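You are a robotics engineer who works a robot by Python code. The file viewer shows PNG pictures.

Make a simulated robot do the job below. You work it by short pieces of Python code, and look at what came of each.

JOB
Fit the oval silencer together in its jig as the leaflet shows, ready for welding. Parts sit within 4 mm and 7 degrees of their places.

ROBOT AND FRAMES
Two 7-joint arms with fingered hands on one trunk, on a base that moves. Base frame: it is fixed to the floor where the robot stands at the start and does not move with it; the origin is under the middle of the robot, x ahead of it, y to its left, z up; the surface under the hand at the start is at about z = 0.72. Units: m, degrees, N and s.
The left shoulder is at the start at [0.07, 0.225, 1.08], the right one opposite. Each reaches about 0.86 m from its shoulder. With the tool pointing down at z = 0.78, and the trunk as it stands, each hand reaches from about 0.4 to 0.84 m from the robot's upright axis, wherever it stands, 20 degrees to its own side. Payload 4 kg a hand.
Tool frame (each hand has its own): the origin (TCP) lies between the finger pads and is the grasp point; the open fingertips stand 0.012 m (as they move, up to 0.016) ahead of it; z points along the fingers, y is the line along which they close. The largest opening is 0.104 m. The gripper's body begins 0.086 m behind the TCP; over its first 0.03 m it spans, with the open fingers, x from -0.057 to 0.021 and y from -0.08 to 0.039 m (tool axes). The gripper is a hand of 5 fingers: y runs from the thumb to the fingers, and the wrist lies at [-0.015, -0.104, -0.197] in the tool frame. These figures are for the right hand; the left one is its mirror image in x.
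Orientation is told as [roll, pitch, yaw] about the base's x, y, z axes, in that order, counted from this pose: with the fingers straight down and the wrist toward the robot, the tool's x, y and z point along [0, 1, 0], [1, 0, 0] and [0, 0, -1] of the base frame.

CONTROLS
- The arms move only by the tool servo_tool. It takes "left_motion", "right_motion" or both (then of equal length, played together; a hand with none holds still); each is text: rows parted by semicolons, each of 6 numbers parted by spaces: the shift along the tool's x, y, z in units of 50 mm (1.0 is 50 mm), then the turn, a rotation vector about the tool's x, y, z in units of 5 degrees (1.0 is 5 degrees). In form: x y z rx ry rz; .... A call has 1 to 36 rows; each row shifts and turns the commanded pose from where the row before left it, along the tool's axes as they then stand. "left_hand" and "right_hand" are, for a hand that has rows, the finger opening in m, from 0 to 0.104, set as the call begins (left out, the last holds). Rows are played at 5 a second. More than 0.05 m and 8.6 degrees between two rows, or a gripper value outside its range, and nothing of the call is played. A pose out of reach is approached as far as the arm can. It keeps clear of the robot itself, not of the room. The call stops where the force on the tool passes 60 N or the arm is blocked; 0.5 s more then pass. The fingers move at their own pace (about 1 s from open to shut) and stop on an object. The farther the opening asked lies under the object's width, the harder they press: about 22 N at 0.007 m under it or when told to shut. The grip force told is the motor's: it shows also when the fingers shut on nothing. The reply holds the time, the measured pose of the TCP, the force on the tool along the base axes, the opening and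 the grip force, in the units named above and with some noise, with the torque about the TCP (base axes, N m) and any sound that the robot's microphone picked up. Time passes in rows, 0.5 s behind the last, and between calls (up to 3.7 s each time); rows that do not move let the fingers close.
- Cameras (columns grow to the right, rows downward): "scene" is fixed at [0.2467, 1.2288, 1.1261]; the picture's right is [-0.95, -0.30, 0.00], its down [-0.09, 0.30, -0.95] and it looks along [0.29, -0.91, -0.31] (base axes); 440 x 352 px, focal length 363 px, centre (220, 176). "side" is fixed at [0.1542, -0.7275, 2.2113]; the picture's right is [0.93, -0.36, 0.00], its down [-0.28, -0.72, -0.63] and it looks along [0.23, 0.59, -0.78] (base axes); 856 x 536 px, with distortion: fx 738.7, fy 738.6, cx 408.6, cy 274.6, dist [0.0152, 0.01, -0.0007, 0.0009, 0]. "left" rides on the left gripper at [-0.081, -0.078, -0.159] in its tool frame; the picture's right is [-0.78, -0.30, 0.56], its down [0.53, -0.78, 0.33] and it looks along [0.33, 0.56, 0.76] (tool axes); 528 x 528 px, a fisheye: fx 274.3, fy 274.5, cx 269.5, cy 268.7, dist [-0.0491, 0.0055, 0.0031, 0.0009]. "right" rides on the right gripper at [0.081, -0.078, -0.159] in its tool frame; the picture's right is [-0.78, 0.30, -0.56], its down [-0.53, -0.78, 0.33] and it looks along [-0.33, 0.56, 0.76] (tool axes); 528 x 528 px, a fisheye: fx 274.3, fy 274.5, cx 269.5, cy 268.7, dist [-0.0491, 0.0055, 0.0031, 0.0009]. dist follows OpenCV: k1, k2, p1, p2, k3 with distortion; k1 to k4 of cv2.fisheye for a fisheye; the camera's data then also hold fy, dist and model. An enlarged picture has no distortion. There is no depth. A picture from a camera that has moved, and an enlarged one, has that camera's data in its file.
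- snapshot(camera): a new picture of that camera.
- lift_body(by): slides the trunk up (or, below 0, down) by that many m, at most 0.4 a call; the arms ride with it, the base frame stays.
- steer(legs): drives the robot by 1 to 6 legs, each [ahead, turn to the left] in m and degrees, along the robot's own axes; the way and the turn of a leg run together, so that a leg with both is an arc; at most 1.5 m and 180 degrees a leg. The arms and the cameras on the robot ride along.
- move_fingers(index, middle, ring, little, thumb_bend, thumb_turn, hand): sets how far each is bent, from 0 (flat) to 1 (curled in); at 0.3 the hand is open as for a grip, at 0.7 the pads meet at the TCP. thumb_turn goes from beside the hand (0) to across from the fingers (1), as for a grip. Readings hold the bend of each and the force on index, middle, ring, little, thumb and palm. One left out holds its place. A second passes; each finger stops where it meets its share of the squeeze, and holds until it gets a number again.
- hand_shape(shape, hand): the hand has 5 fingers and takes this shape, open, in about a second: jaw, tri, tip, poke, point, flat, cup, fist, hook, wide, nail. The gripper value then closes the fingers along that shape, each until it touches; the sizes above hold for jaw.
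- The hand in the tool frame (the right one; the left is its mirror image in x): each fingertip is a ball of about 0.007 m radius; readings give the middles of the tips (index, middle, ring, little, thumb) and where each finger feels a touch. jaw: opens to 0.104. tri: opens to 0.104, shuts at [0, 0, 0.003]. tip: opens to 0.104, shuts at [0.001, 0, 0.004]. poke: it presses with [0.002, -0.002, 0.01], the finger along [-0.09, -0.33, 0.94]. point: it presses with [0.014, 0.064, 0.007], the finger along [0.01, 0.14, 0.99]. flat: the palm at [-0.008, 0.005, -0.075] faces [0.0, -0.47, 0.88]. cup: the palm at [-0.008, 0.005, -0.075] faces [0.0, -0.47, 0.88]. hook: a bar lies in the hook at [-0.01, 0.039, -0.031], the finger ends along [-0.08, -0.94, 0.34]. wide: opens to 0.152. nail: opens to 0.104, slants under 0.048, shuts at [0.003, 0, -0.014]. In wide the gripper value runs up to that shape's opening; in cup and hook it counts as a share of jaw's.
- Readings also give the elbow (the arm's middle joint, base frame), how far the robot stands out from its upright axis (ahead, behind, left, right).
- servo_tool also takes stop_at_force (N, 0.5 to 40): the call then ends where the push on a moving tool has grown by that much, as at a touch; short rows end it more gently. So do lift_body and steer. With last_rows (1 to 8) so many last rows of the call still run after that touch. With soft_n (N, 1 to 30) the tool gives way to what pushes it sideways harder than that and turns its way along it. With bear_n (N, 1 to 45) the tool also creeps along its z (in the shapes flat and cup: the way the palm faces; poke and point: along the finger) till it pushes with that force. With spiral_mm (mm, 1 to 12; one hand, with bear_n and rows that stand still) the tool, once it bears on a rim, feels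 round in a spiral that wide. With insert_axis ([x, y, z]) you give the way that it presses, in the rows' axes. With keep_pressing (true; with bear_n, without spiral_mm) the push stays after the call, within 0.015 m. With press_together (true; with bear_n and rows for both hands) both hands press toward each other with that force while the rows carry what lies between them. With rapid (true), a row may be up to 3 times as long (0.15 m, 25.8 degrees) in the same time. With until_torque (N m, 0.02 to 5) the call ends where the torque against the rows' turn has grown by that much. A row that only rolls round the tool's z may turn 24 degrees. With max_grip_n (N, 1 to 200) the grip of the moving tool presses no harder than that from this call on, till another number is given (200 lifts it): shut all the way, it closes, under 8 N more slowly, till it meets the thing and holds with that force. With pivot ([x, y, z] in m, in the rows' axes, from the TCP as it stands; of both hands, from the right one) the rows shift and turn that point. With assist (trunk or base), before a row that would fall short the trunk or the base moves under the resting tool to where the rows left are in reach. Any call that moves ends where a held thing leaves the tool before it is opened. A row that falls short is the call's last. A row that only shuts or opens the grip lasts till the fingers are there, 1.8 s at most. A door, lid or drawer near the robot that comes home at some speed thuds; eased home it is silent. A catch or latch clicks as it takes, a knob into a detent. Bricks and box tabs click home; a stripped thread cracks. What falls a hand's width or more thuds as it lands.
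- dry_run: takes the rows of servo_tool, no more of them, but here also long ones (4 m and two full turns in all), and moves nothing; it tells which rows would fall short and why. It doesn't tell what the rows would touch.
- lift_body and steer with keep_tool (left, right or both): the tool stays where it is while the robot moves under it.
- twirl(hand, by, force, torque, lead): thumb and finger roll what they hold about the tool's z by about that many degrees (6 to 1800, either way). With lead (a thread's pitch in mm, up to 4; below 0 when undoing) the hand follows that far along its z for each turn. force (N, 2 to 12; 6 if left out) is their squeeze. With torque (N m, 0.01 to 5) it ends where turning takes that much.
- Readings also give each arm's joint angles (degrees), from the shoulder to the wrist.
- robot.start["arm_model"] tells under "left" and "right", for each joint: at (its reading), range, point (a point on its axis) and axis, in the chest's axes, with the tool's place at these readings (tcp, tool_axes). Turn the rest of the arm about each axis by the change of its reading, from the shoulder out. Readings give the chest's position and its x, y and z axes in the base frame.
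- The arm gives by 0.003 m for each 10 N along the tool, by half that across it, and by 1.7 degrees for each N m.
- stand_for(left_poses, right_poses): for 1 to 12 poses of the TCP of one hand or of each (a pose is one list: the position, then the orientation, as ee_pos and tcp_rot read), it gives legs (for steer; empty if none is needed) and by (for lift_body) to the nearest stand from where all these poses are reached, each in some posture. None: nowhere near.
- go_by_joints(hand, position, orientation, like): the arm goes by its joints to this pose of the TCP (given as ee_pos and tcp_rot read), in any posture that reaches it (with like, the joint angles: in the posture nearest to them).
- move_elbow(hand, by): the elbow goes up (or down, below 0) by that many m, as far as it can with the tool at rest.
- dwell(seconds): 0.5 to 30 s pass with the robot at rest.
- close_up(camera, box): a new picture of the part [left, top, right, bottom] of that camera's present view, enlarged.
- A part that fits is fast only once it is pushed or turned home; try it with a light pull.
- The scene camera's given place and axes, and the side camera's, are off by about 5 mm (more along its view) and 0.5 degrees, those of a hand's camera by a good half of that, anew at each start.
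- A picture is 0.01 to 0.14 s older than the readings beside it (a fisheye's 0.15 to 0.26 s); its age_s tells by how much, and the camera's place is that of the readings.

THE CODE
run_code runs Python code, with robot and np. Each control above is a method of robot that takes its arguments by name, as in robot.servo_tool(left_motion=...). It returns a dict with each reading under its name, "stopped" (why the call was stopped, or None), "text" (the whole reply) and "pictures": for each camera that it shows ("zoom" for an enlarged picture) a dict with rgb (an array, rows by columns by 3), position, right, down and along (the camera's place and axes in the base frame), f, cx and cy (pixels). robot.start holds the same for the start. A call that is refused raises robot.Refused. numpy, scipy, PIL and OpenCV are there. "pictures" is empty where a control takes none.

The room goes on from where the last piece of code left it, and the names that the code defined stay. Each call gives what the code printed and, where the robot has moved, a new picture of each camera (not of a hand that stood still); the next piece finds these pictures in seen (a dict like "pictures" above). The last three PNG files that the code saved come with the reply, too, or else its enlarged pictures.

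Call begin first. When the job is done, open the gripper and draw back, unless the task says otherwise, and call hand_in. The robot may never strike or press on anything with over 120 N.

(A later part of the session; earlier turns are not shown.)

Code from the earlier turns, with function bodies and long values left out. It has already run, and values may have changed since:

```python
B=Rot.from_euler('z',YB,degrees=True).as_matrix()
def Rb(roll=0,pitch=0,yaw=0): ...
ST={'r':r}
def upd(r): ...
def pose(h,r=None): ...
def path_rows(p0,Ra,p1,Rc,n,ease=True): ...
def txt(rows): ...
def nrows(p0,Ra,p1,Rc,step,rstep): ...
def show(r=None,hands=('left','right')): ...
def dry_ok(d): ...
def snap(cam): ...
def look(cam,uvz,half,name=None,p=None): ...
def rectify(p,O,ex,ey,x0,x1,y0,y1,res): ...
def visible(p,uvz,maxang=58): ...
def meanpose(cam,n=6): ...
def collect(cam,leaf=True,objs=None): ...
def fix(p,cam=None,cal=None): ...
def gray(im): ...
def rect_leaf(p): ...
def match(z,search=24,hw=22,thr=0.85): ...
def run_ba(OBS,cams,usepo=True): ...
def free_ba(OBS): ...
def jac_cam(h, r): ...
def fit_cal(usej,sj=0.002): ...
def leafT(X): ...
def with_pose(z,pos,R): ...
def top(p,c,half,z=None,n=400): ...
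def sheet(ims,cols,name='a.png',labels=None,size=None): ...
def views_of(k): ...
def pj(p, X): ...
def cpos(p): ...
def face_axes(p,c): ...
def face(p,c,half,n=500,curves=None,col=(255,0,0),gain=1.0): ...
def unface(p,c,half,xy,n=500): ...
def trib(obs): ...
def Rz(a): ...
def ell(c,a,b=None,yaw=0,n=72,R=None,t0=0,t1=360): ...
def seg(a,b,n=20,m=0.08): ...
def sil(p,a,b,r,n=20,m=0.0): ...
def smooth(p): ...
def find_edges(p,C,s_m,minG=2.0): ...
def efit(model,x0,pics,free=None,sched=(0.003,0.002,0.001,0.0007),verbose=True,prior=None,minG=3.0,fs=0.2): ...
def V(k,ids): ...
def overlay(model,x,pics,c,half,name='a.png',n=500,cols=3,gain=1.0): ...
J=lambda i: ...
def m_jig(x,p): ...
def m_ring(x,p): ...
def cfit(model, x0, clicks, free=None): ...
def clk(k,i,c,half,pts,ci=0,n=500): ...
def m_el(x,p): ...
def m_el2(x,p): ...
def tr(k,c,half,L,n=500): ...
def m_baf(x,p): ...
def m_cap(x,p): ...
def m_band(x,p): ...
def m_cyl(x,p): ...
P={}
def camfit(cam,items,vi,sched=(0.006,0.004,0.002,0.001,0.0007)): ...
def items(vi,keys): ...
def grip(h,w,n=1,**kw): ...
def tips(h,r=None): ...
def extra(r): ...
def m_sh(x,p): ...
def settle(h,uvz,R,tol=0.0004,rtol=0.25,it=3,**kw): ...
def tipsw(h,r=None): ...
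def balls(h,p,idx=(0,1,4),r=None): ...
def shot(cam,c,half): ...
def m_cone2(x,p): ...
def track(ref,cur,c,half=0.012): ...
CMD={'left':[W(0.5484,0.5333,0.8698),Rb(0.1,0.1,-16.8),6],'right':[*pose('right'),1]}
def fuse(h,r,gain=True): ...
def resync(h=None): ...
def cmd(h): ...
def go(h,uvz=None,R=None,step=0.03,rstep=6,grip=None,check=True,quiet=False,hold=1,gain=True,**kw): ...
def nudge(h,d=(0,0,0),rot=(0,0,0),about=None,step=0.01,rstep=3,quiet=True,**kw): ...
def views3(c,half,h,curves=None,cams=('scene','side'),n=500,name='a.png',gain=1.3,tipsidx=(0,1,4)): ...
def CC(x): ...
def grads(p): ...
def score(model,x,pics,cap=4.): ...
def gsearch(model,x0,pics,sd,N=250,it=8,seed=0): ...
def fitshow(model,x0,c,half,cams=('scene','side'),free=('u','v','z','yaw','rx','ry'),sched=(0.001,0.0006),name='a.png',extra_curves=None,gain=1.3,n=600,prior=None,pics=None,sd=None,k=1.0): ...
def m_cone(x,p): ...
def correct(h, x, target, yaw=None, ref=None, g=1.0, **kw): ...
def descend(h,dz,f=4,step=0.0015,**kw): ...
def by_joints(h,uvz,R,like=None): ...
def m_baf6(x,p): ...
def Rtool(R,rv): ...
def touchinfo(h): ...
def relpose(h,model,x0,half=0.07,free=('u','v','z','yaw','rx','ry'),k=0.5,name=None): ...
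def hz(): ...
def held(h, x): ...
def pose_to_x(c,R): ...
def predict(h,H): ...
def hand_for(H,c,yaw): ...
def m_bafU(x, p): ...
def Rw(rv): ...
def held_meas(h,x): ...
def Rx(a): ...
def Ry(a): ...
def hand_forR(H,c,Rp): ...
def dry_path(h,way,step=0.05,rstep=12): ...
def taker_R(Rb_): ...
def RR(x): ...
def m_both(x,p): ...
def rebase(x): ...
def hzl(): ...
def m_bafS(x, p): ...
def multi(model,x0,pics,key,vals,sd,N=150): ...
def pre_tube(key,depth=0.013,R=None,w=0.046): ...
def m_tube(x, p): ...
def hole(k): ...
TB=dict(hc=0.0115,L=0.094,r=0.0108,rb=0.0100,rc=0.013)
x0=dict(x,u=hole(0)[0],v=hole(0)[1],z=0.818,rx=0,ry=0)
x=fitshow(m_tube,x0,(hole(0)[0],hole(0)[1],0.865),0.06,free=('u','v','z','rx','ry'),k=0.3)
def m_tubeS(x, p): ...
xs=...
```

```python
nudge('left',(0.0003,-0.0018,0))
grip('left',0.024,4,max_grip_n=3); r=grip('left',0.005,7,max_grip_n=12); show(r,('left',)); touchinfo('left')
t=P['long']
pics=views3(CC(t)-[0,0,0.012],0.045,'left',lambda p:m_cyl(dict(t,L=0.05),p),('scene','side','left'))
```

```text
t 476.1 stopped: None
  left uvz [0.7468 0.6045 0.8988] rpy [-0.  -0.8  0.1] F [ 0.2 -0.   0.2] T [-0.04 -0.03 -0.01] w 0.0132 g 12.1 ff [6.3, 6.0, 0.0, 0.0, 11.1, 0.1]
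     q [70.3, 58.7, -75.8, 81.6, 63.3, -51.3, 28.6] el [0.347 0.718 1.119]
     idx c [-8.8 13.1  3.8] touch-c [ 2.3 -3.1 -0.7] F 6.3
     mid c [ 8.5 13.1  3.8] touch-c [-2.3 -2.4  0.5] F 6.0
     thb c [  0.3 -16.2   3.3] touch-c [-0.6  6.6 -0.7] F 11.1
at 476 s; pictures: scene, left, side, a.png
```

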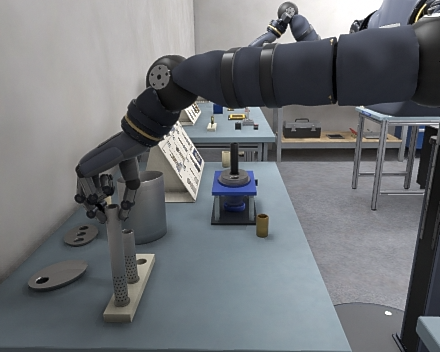

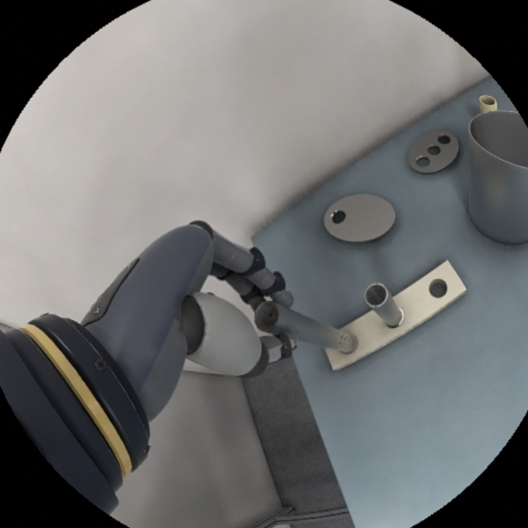

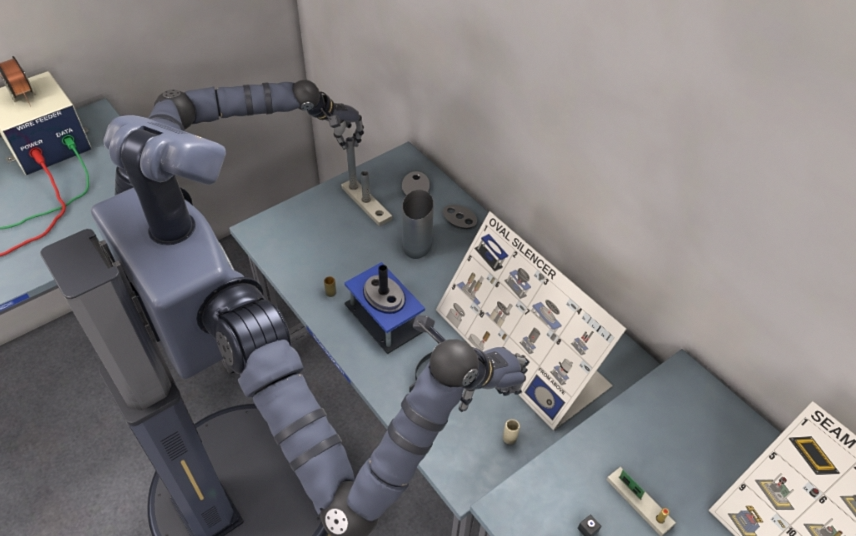

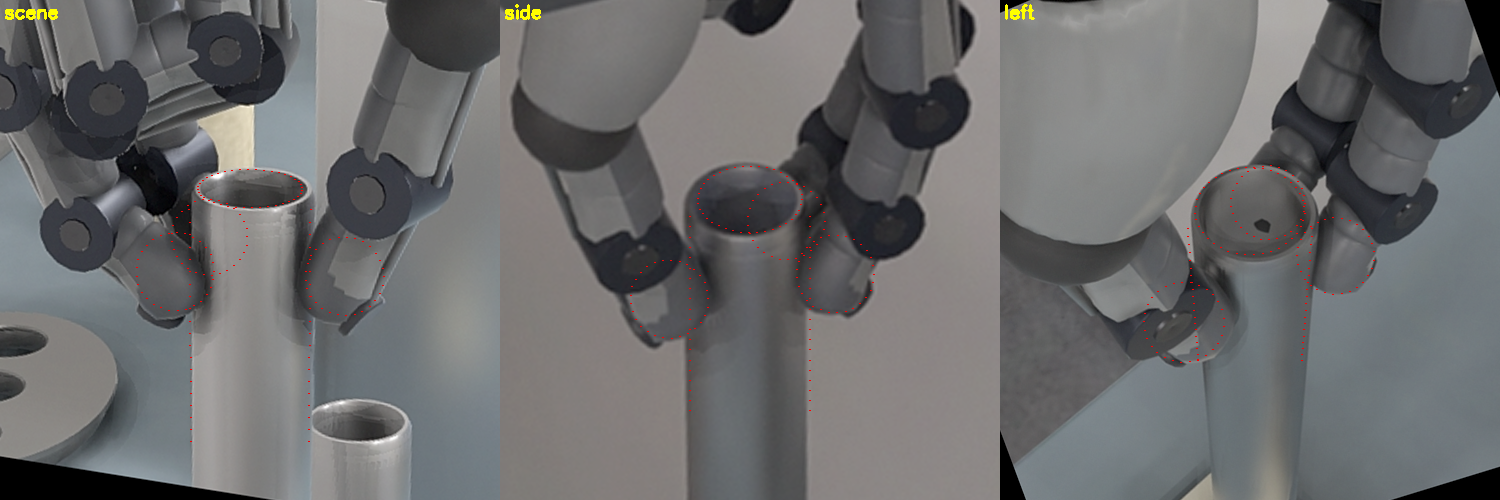

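```python
r=nudge('left',(0,0,0.028),step=0.002,stop_at_force=5,hold=3); show(r,('left',))
x0=dict(TB,L=0.186,u=t['u'],v=t['v'],z=0.7245+0.028,rx=0,ry=0,r=0.0107,hc=0.011,rb=0.0103,rc=0.0133)
x=fitshow(m_tube,x0,(t['u'],t['v'],0.84),0.11,cams=('scene','side','left'),free=('u','v','z','rx','ry'),k=0.7)
```

```text
t 482.1 stopped: None
  left uvz [0.7483 0.6048 0.927 ] rpy [-0.  -0.8  0.1] F [-0.3 -0.3 -1.4] T [-0.03 -0.    0.  ] w 0.0135 g 12.2 ff [6.6, 5.8, 0.0, 0.1, 11.3, 0.0]
     q [75.8, 59.8, -78.2, 83.1, 66.1, -54.2, 28.4] el [0.347 0.718 1.136]
{'u': 0.7457, 'v': 0.6072, 'z': 0.7556, 'rx': 0.0474, 'ry': 0.6724} | mad mm [(0.3, 121), (0.13, 116), (0.42, 110)]
at 482 s; pictures: scene, left, side, a.png
```

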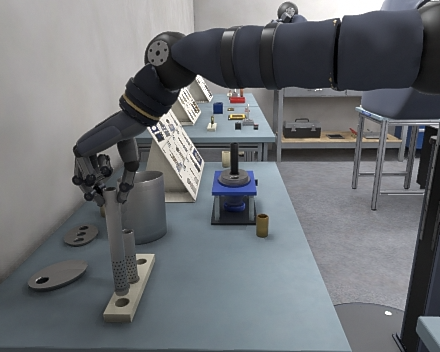

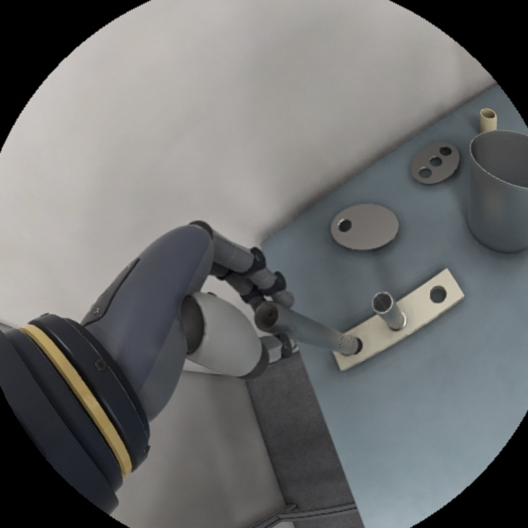

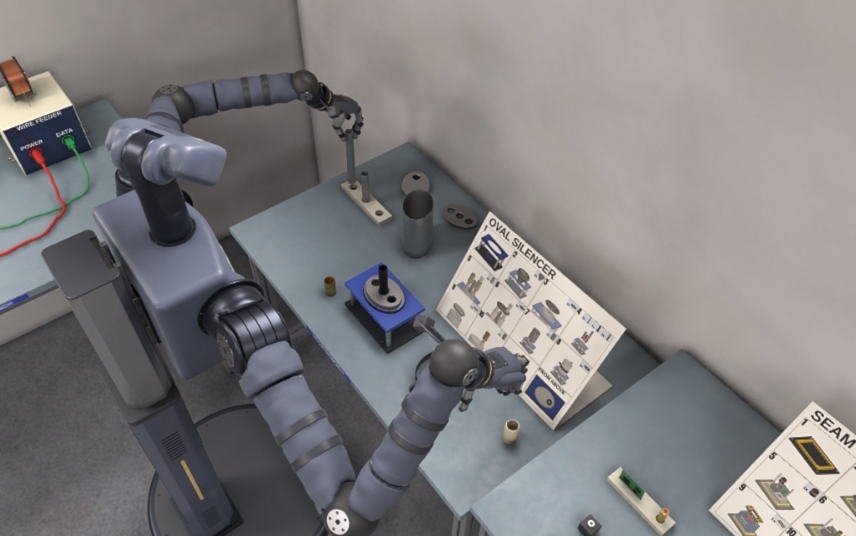

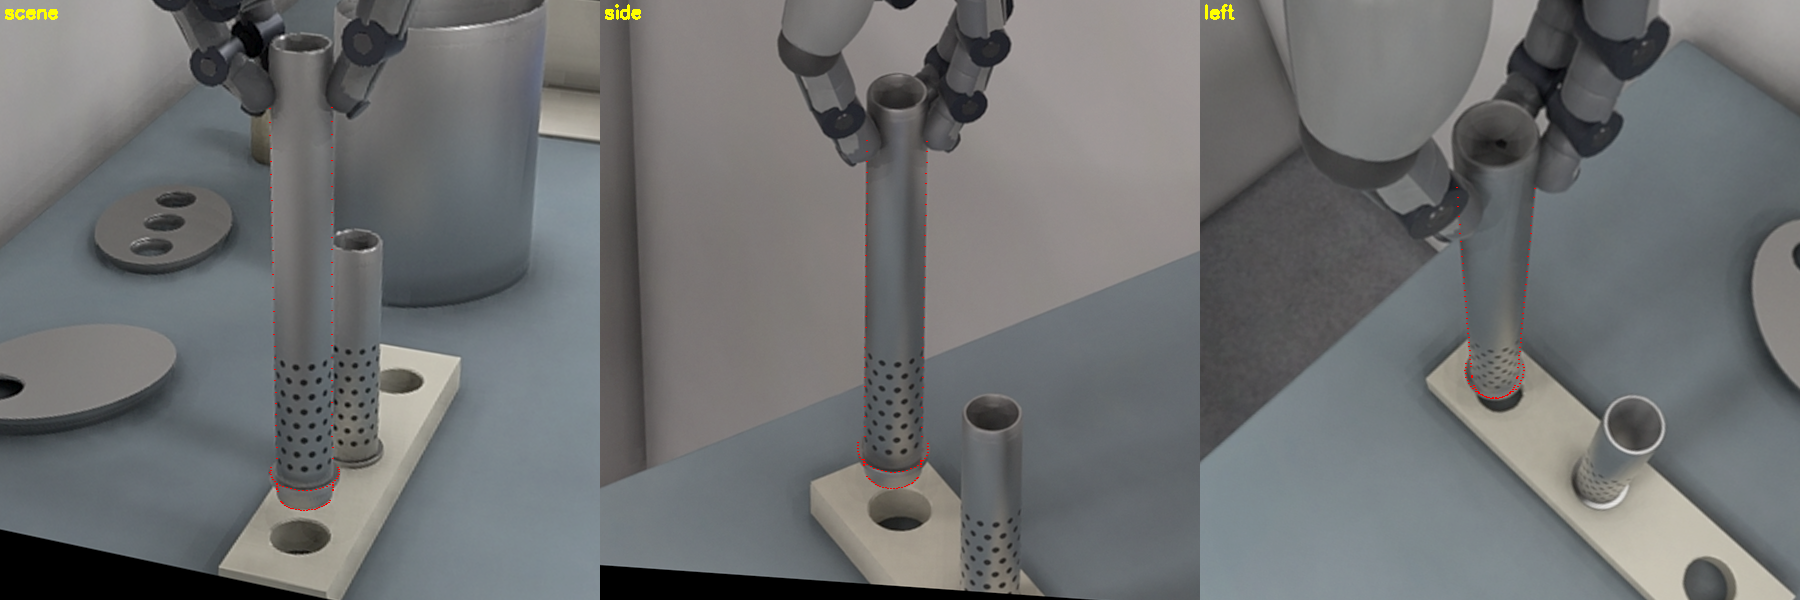

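```python
H=held('left',x); print(H[0])
Rc=CMD['left'][1].copy(); hr=hole(-1); print(hr)
way=[((0.748,0.605,1.035),Rc),((0.65,0.58,1.035),Rc),((0.515,0.33,1.035),Rc),((0.515,0.15,1.035),Rc),((0.559,0.146,1.025),Rc)]
print(dry_path('left',way))
```

```text
[ 0.0029 -0.0052  0.1713]
[0.5582 0.1483 0.8269]
(17, 'every row is in reach')
at 484 s; pictures: scene, side
```

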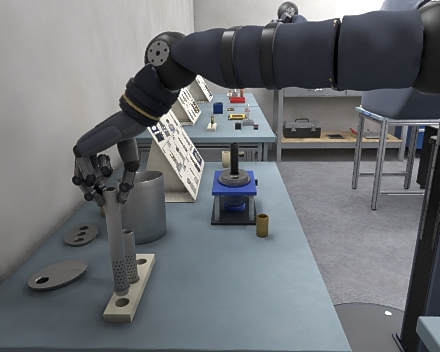

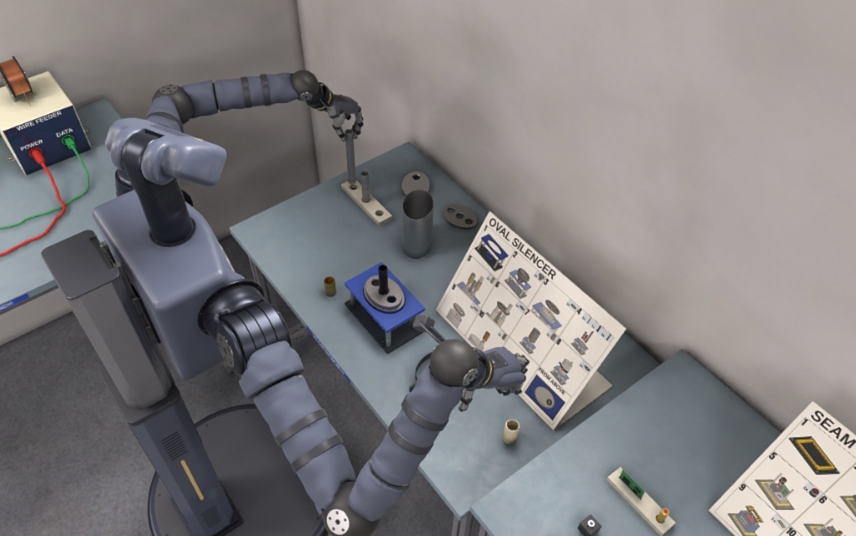

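```python
pc=cmd('left')[0].copy()
r=upd(robot.lift_body(by=0.11)); extra(r); 
print(r.get('chest'))
resync(); show(r)
Rc=B@cmd('left')[1]
print(cmd('left')[0]-pc)
way=[((0.65,0.58,1.037),Rc),((0.515,0.33,1.037),Rc),((0.510,0.146,1.035),Rc)]
print(dry_path('left',way))
for p_,R_ in way: r=go('left',p_,R_,step=0.012,hold=0)
r=upd(robot.dwell(seconds=0.6)); show(r)
xp=predict('left',H); x0=dict(x,**{k:xp[k] for k in('u','v','z','rx','ry')}); print(x0)
x=fitshow(m_tube,x0,(x0['u'],x0['v'],0.95),0.11,cams=('scene','side'),free=('u','v','z','rx','ry'),k=1)
```

```text
None
t 488.1 stopped: None
  left uvz [0.7472 0.6045 1.0368] rpy [ 0.1 -0.8  0.1] F [ 0.  -0.3 -2.3] T [-0.02  0.01  0.  ] w 0.0135 g 12.0 ff [6.5, 5.9, 0.0, 0.1, 11.1, 0.1]
     q [75.0, 59.6, -77.5, 82.9, 65.7, -54.1, 28.3] el [0.346 0.721 1.243]
  right uvz [ 0.471  -0.2787  1.1893] rpy [ 0.2 -0.1 -0.2] F [-0.2  0.6  0.3] T [ 0.02 -0.01 -0.01] w 0.0961 g 0.1 ff [0.1, 0.1, 0.1, 0.0, 0.0, 0.0]
     q [-10.9, 64.5, 54.7, 117.7, 76.8, -101.0, 6.6] el [ 0.153 -0.309  1.161]
[-0.0008  0.0003  0.1098]
(13, 'every row is in reach')
t 490.4 stopped: None
  left uvz [0.6505 0.5797 1.0369] rpy [ 0.1 -0.9  0.1] F [ 0.3  0.  -1.8] T [-0.02  0.01  0.  ] w 0.0135 g 11.8 ff [6.6, 6.2, 0.0, 0.0, 11.2, 0.0]
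     q [70.5, 73.1, -76.6, 108.4, 58.3, -56.8, 43.0] el [0.277 0.756 1.251]
t 495.6 stopped: None
  left uvz [0.5139 0.332  1.0382] rpy [ 0.1 -0.8  0.1] F [-0.3  0.8 -2.1] T [ 0.01 -0.01 -0.01] w 0.0134 g 11.6 ff [7.9, 7.0, 0.0, 0.0, 11.2, 0.1]
     q [69.3, 42.7, -82.1, 138.6, 37.0, -97.9, 88.8] el [0.405 0.658 1.198]
t 499.2 stopped: None
  left uvz [0.5081 0.1461 1.0365] rpy [ 0.1 -0.8  0.1] F [-0.4  0.2 -2.1] T [ 0.02 -0.01  0.01] w 0.0133 g 11.8 ff [6.9, 7.4, 0.0, 0.0, 11.4, 0.0]
     q [79.8, 5.6, -92.0, 116.3, 43.3, -104.1, 105.6] el [0.491 0.456 1.225]
t 499.8 stopped: None
  left uvz [0.5081 0.1462 1.0364] rpy [ 0.1 -0.8  0.1] F [ 0.1  0.1 -1.6] T [-0.01 -0.01 -0.01] w 0.0133 g 12.5 ff [7.0, 7.4, 0.0, 0.0, 11.5, 0.0]
     q [79.7, 5.6, -92.0, 116.4, 43.3, -104.0, 105.6] el [0.491 0.456 1.225]
  right uvz [ 0.4708 -0.2806  1.1906] rpy [ 0.3 -0.1 -0.2] F [-0.   0.1 -0.3] T [-0.04 -0.04  0.  ] w 0.0961 g 0.1 ff [0.0, 0.0, 0.0, 0.0, 0.1, 0.0]
     q [-10.7, 64.9, 54.7, 117.5, 77.0, -101.1, 6.8] el [ 0.158 -0.31   1.159]
{'hc': 0.011, 'L': 0.186, 'r': 0.0107, 'rb': 0.0103, 'rc': 0.0133, 'u': np.float64(0.5066698952277149), 'v': np.float64(0.14920446235960386), 'z': np.float64(0.8639971932123324), 'rx': np.float64(0.13178444789271748), 'ry': np.float64(0.844021576109728)}
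{'u': 0.509, 'v': 0.148, 'z': 0.8635, 'rx': -0.1285, 'ry': 0.0057} | mad mm [(0.23, 114), (0.19, 116)]
at 500 s; pictures: scene, right, left, side, a.png
```

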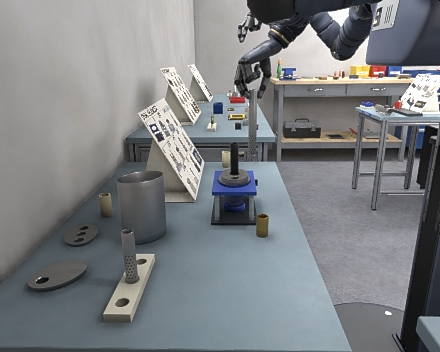

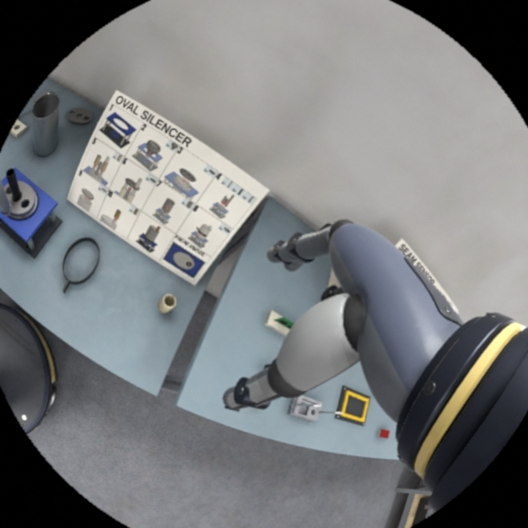

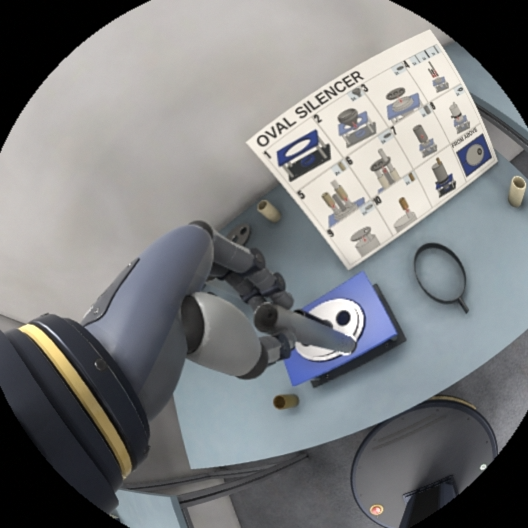

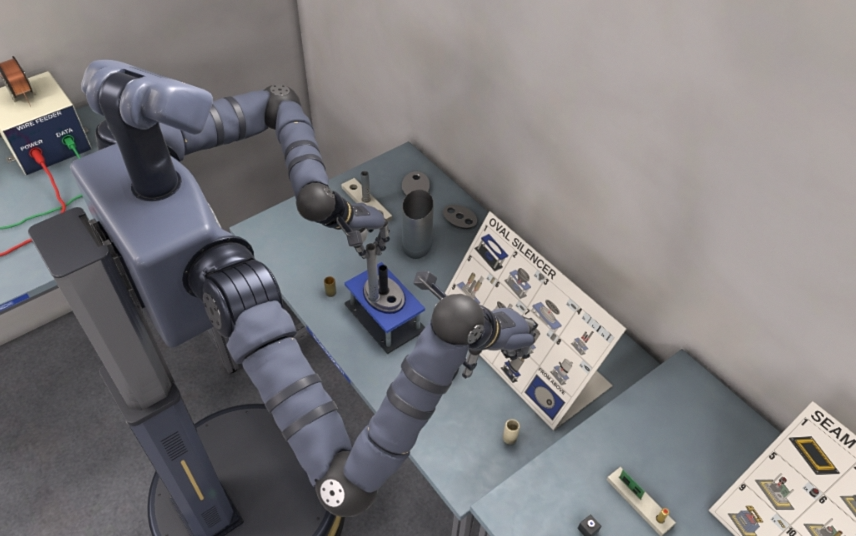

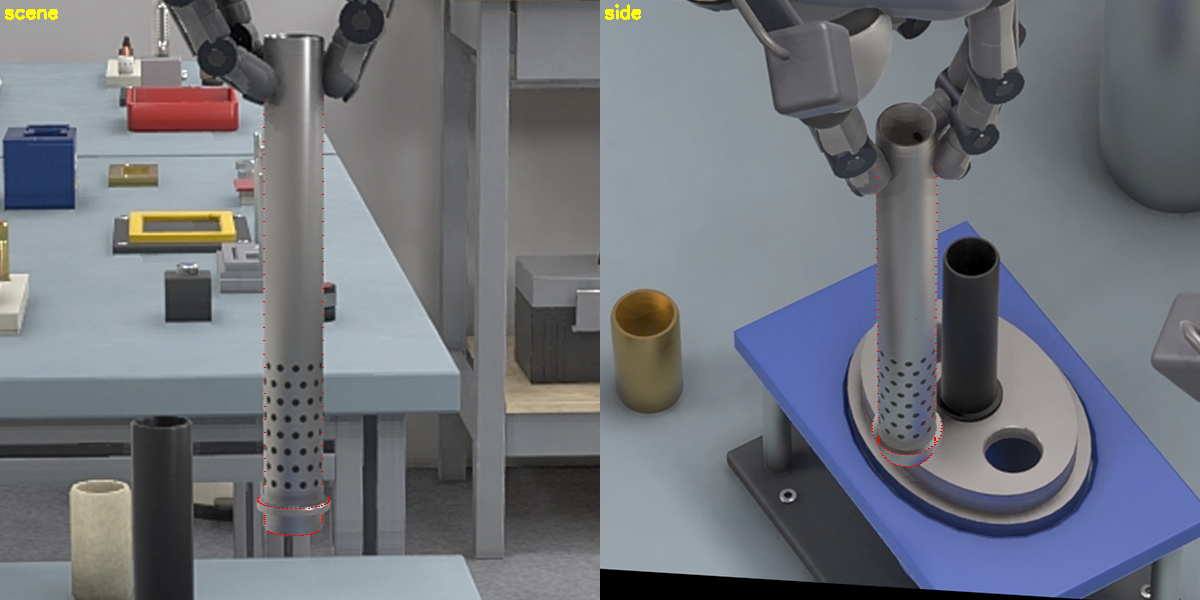

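```python
correct('left',x,(hr[0],hr[1],0.845),step=0.006)
nudge('left',(0,0,-0.014),step=0.004,hold=3)
x0=dict(x,u=hr[0],v=hr[1],z=0.831,rx=0,ry=0)
def m_tubeL(x,p):
    if p['vi']=='scene':
        c=CC(x);ax=RR(x)[:,2]; return sil(p,c+0.095*ax,c+0.16*ax,x['r'],30)
    return m_tube(x,p)
x=fitshow(m_tubeL,x0,(hr[0],hr[1],0.915),0.11,cams=('scene','side'),free=('u','v','rx','ry'),k=0.3,prior=None)
p=shot('side',(hr[0],hr[1],0.835),0.035); p2=shot('right',(hr[0],hr[1],0.835),0.035)
sheet([face(q,(hr[0],hr[1],0.835),0.03,500,m_tube(x,q)+[ell(hr,0.0116)]) for q in(p,p2)],2,'b.png')
```

```text
correct d mm [ 49.2   0.3 -18.5] rot [ 0.13 -0.01  0.  ]
{'u': 0.5591, 'v': 0.1476, 'rx': 0.0595, 'ry': -0.0579} | mad mm [(0.21, 60), (0.19, 119)]
at 508 s; pictures: scene, left, side, a.png, b.png
```

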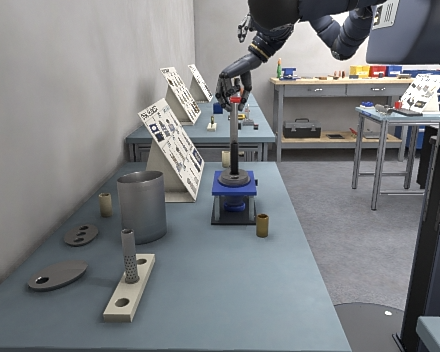

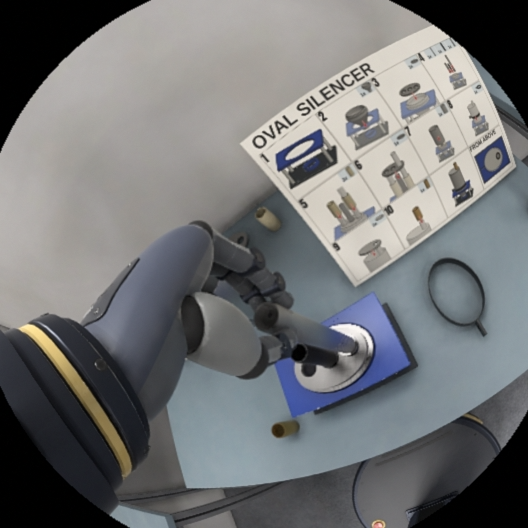

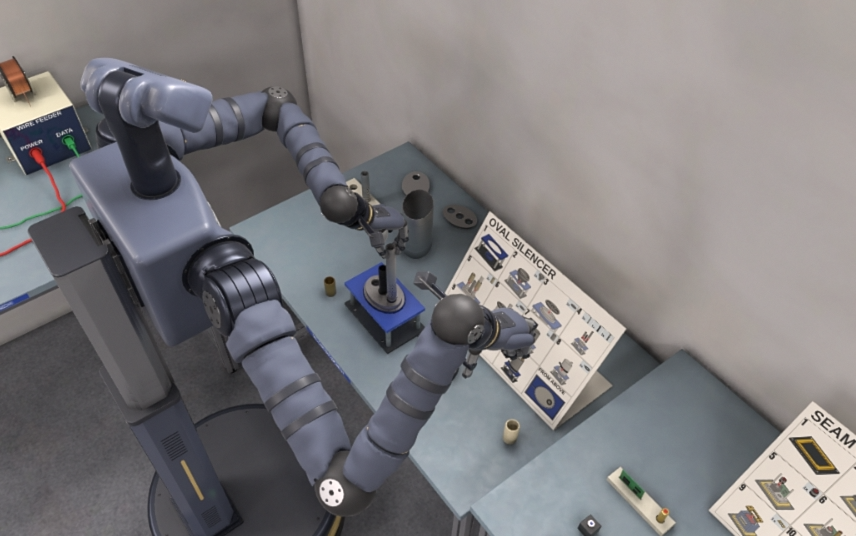

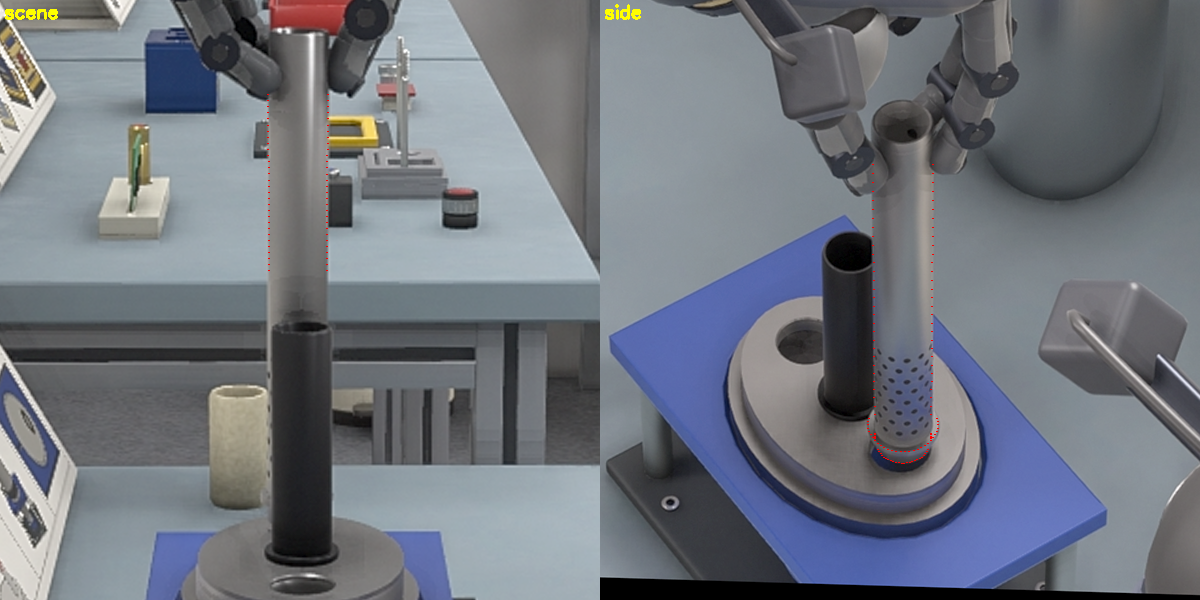

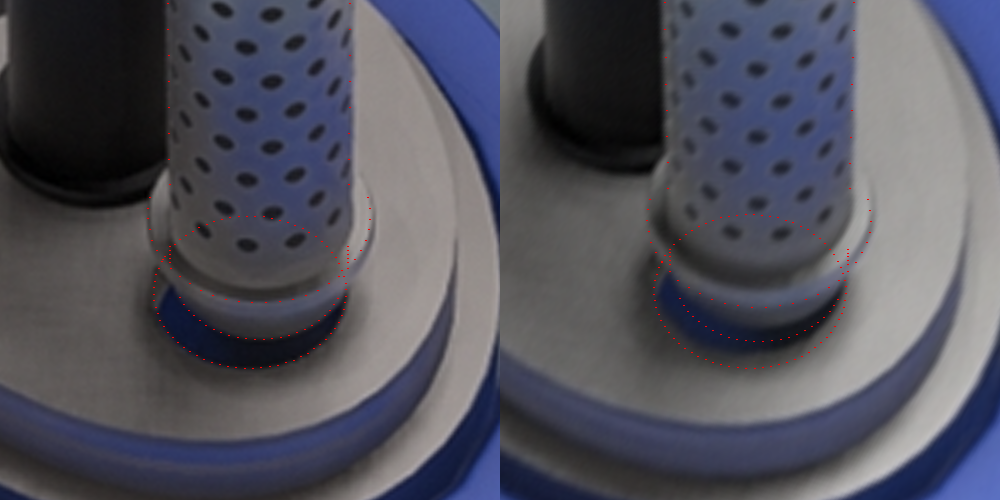

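```python
nudge('left',(-0.0009,0.0007,0),hold=2)
z0=cmd('left')[0][2]
st=descend('left',0.0155,f=2.5,step=0.0012)
print('went down',z0-cmd('left')[0][2])
x0=dict(x,u=hr[0],v=hr[1],z=0.816,rx=0,ry=0)
x=fitshow(m_tubeL,x0,(hr[0],hr[1],0.905),0.11,cams=('scene','side'),free=('u','v','rx','ry'),k=0.3,prior=None)
p=shot('side',(hr[0],hr[1],0.835),0.035); p2=shot('right',(hr[0],hr[1],0.835),0.035)
sheet([face(q,(hr[0],hr[1],0.835),0.03,500,[]) for q in(p,p2)],2,'b.png')
```

```text
>> stopped in row 12 (left hand): the force on the tool changed by as much as was asked; the commanded pose now lies on the row's line, as far along as the tool got
stopped: stopped in row 12 (left hand): the force on the tool changed by as much as was asked; the commanded pose now lies on the row's line, as far along as the tool got
t 514.0 stopped: None
  left uvz [0.5594 0.1465 0.9898] rpy [-0.1 -1.2 -0.1] F [ 0.1 -0.2 -1. ] T [ 0.02 -0.01 -0.01] w 0.0128 g 12.2 ff [7.7, 7.6, 0.1, 0.0, 11.9, 0.0]
     q [77.3, 7.5, -96.3, 107.3, 38.1, -93.8, 100.9] el [0.489 0.469 1.21 ]
went down 0.013080107647891581
{'u': 0.5582, 'v': 0.1486, 'rx': 0.0044, 'ry': 0.2597} | mad mm [(0.17, 60), (0.3, 94)]
at 516 s; pictures: scene, left, side, a.png, b.png
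```

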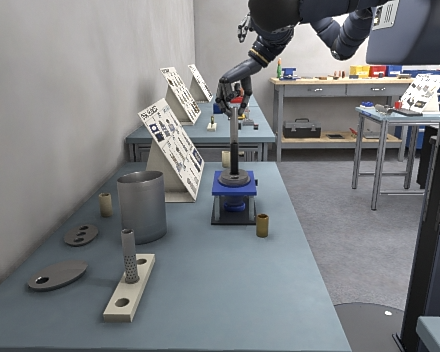

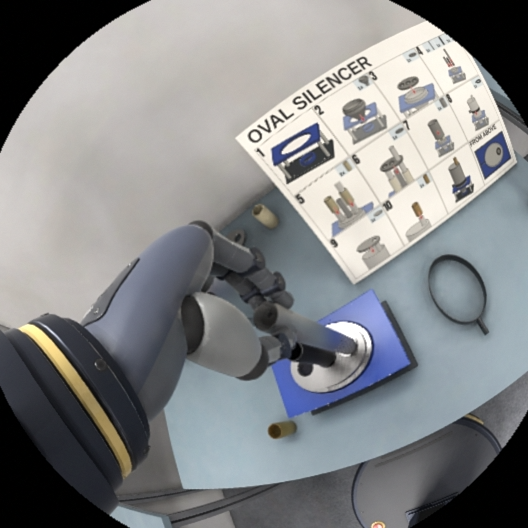

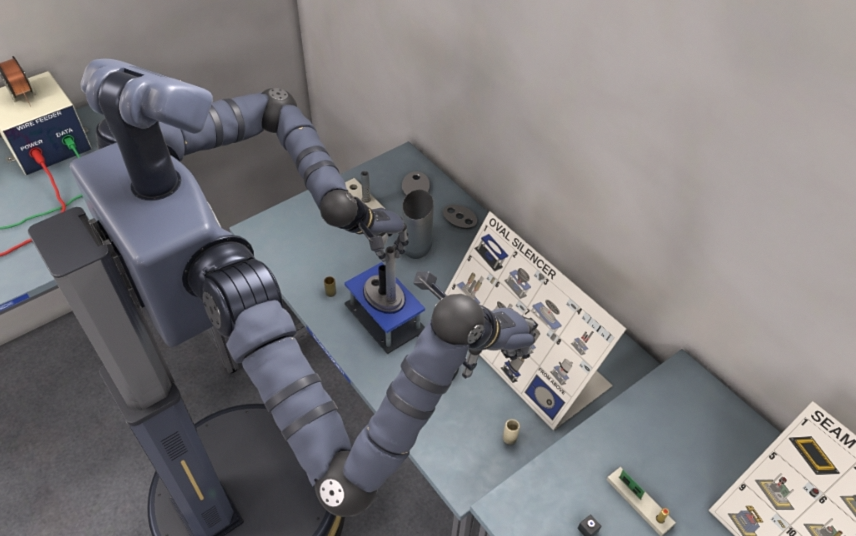

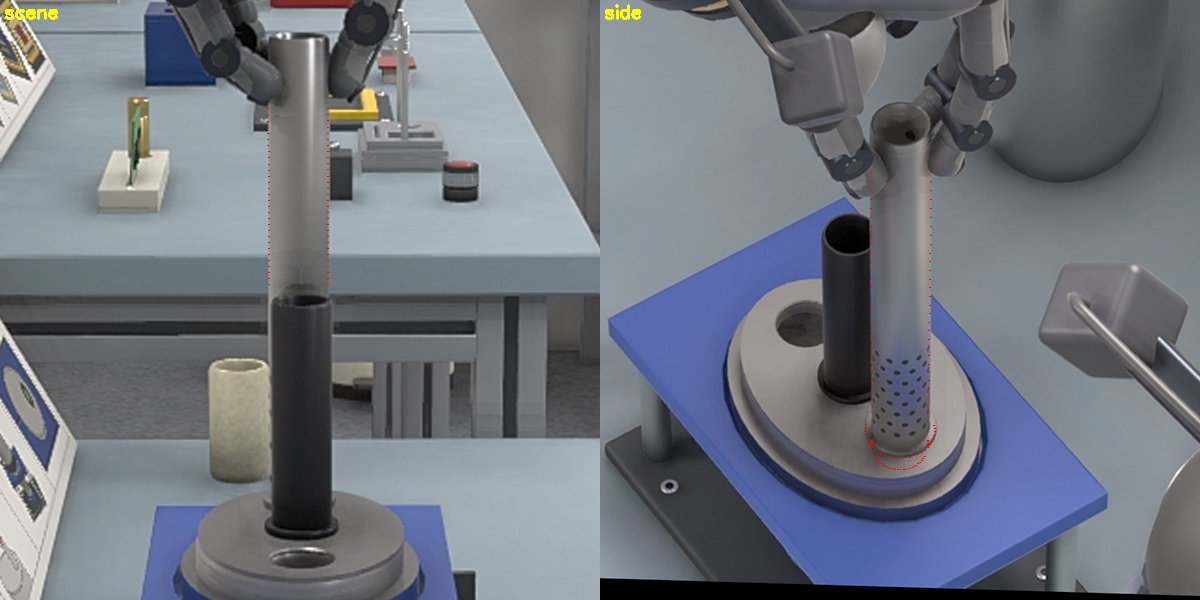

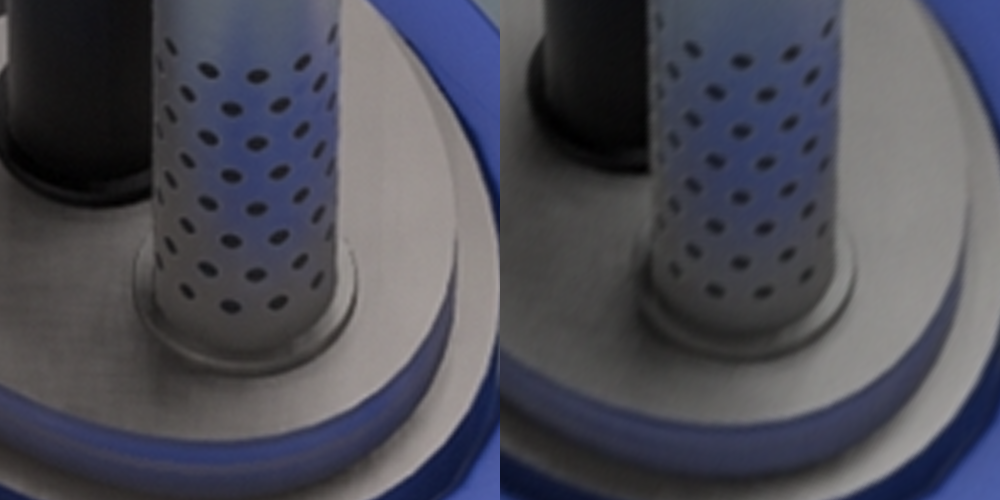

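```python
grip('left',0.046,5)
nudge('left',(0,0,0.03),step=0.005)
r=nudge('left',(0,0,0.02),step=0.01); show(r,('left',))
def m_tubeT(x,p):
    return m_tubeS(dict(x,bot=0.08 if p['vi']=='scene' else 0.0),p)
LNG=fitshow(m_tubeT,dict(x,L=0.185,z=0.816),(hr[0],hr[1],0.915),0.11,free=('u','v','rx','ry','L'),k=0.3)
```

```text
t 523.0 stopped: None
  left uvz [0.5563 0.1477 1.0398] rpy [ 0.1 -1.2 -0.1] F [-0.2 -0.1 -0.2] T [-0.02  0.01 -0.02] w 0.0461 g 0.0 ff [0.0, 0.1, 0.0, 0.0, 0.0, 0.1]
     q [80.8, 7.6, -91.0, 109.6, 42.9, -98.2, 98.8] el [0.492 0.47  1.232]
{'u': 0.5575, 'v': 0.148, 'rx': -0.4532, 'ry': 0.2557, 'L': 0.1847} | mad mm [(0.21, 110), (0.24, 123)]
at 523 s; pictures: scene, left, side, a.png
```

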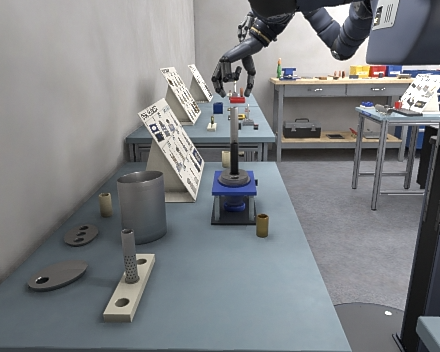

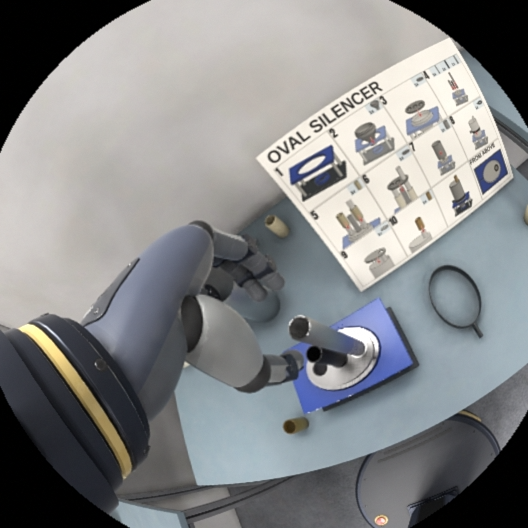

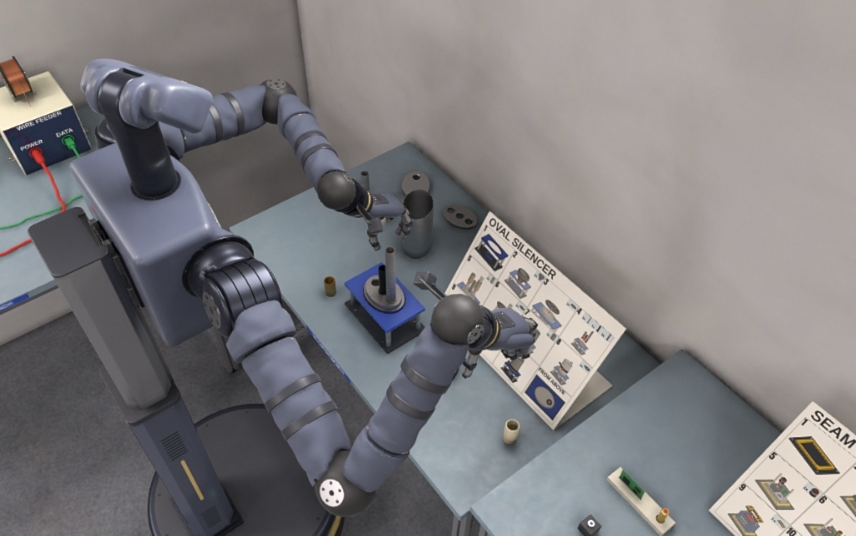

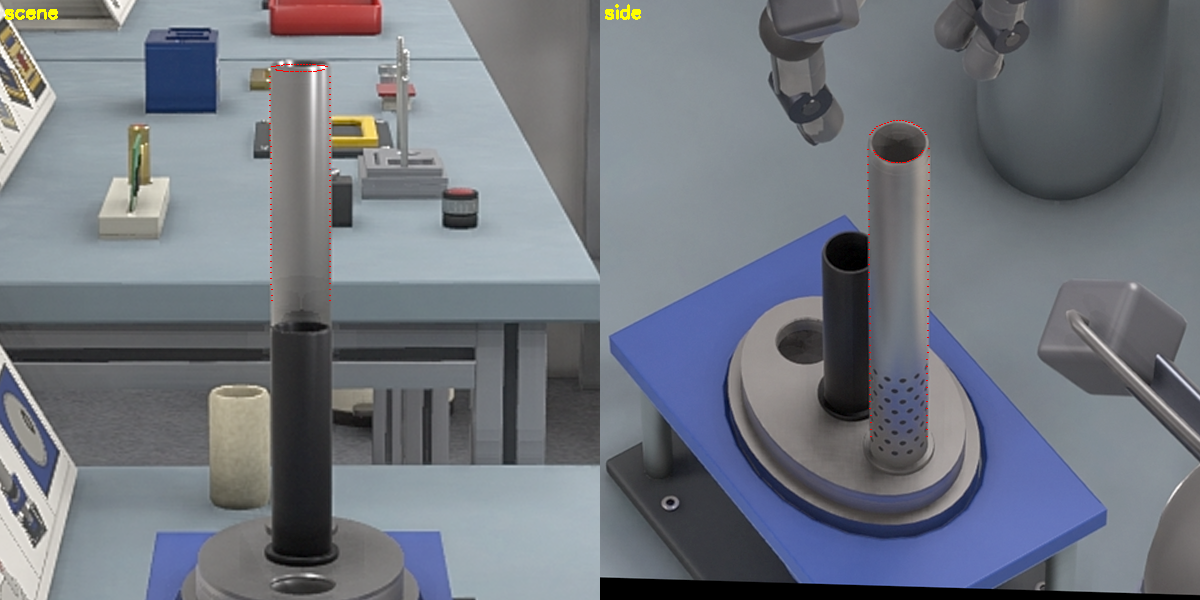

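```python
go('left',(0.58,0.27,1.05),Rb(0,0,0),step=0.02,quiet=True)
go('left',(0.72,0.52,1.06),Rb(0,0,0),step=0.03,quiet=True)
r=upd(robot.lift_body(by=-0.11)); extra(r); resync(); show(r)
pics=pre_tube('short',depth=0.012)
```

```text
t 531.7 stopped: None
  left uvz [0.7179 0.5194 0.9512] rpy [ 0.   0.2 -0.2] F [ 0.1 -0.7 -1.3] T [ 0.    0.   -0.02] w 0.0461 g 0.0 ff [0.0, 0.0, 0.0, 0.0, 0.0, 0.0]
     q [83.5, 57.6, -86.2, 96.3, 61.1, -60.8, 45.6] el [0.358 0.713 1.155]
  right uvz [ 0.4715 -0.2802  1.0804] rpy [ 0.2 -0.2 -0.2] F [-0.5 -0.6  0.2] T [-0.04 -0.02  0.01] w 0.0961 g 0.1 ff [0.0, 0.0, 0.0, 0.1, 0.1, 0.0]
     q [-10.6, 64.4, 54.4, 117.6, 76.6, -100.9, 6.5] el [ 0.155 -0.306  1.05 ]
t 536.4 stopped: None
  left uvz [0.749  0.5421 0.8267] rpy [ 0.  -1.2  0.2] F [0.2 0.4 0.1] T [ 0.02  0.   -0.07] w 0.0461 g 0.1 ff [0.0, 0.0, 0.0, 0.1, 0.0, 0.0]
     q [71.0, 52.1, -88.9, 82.0, 52.8, -44.2, 45.9] el [0.377 0.693 1.105]
tips rel [[ 30.8216  -7.8358 -11.46  ]
 [ 30.5661  10.4635 -11.8641]
 [-31.0075   0.6485 -12.1543]]
at 537 s; pictures: scene, right, left, side, a.png
```

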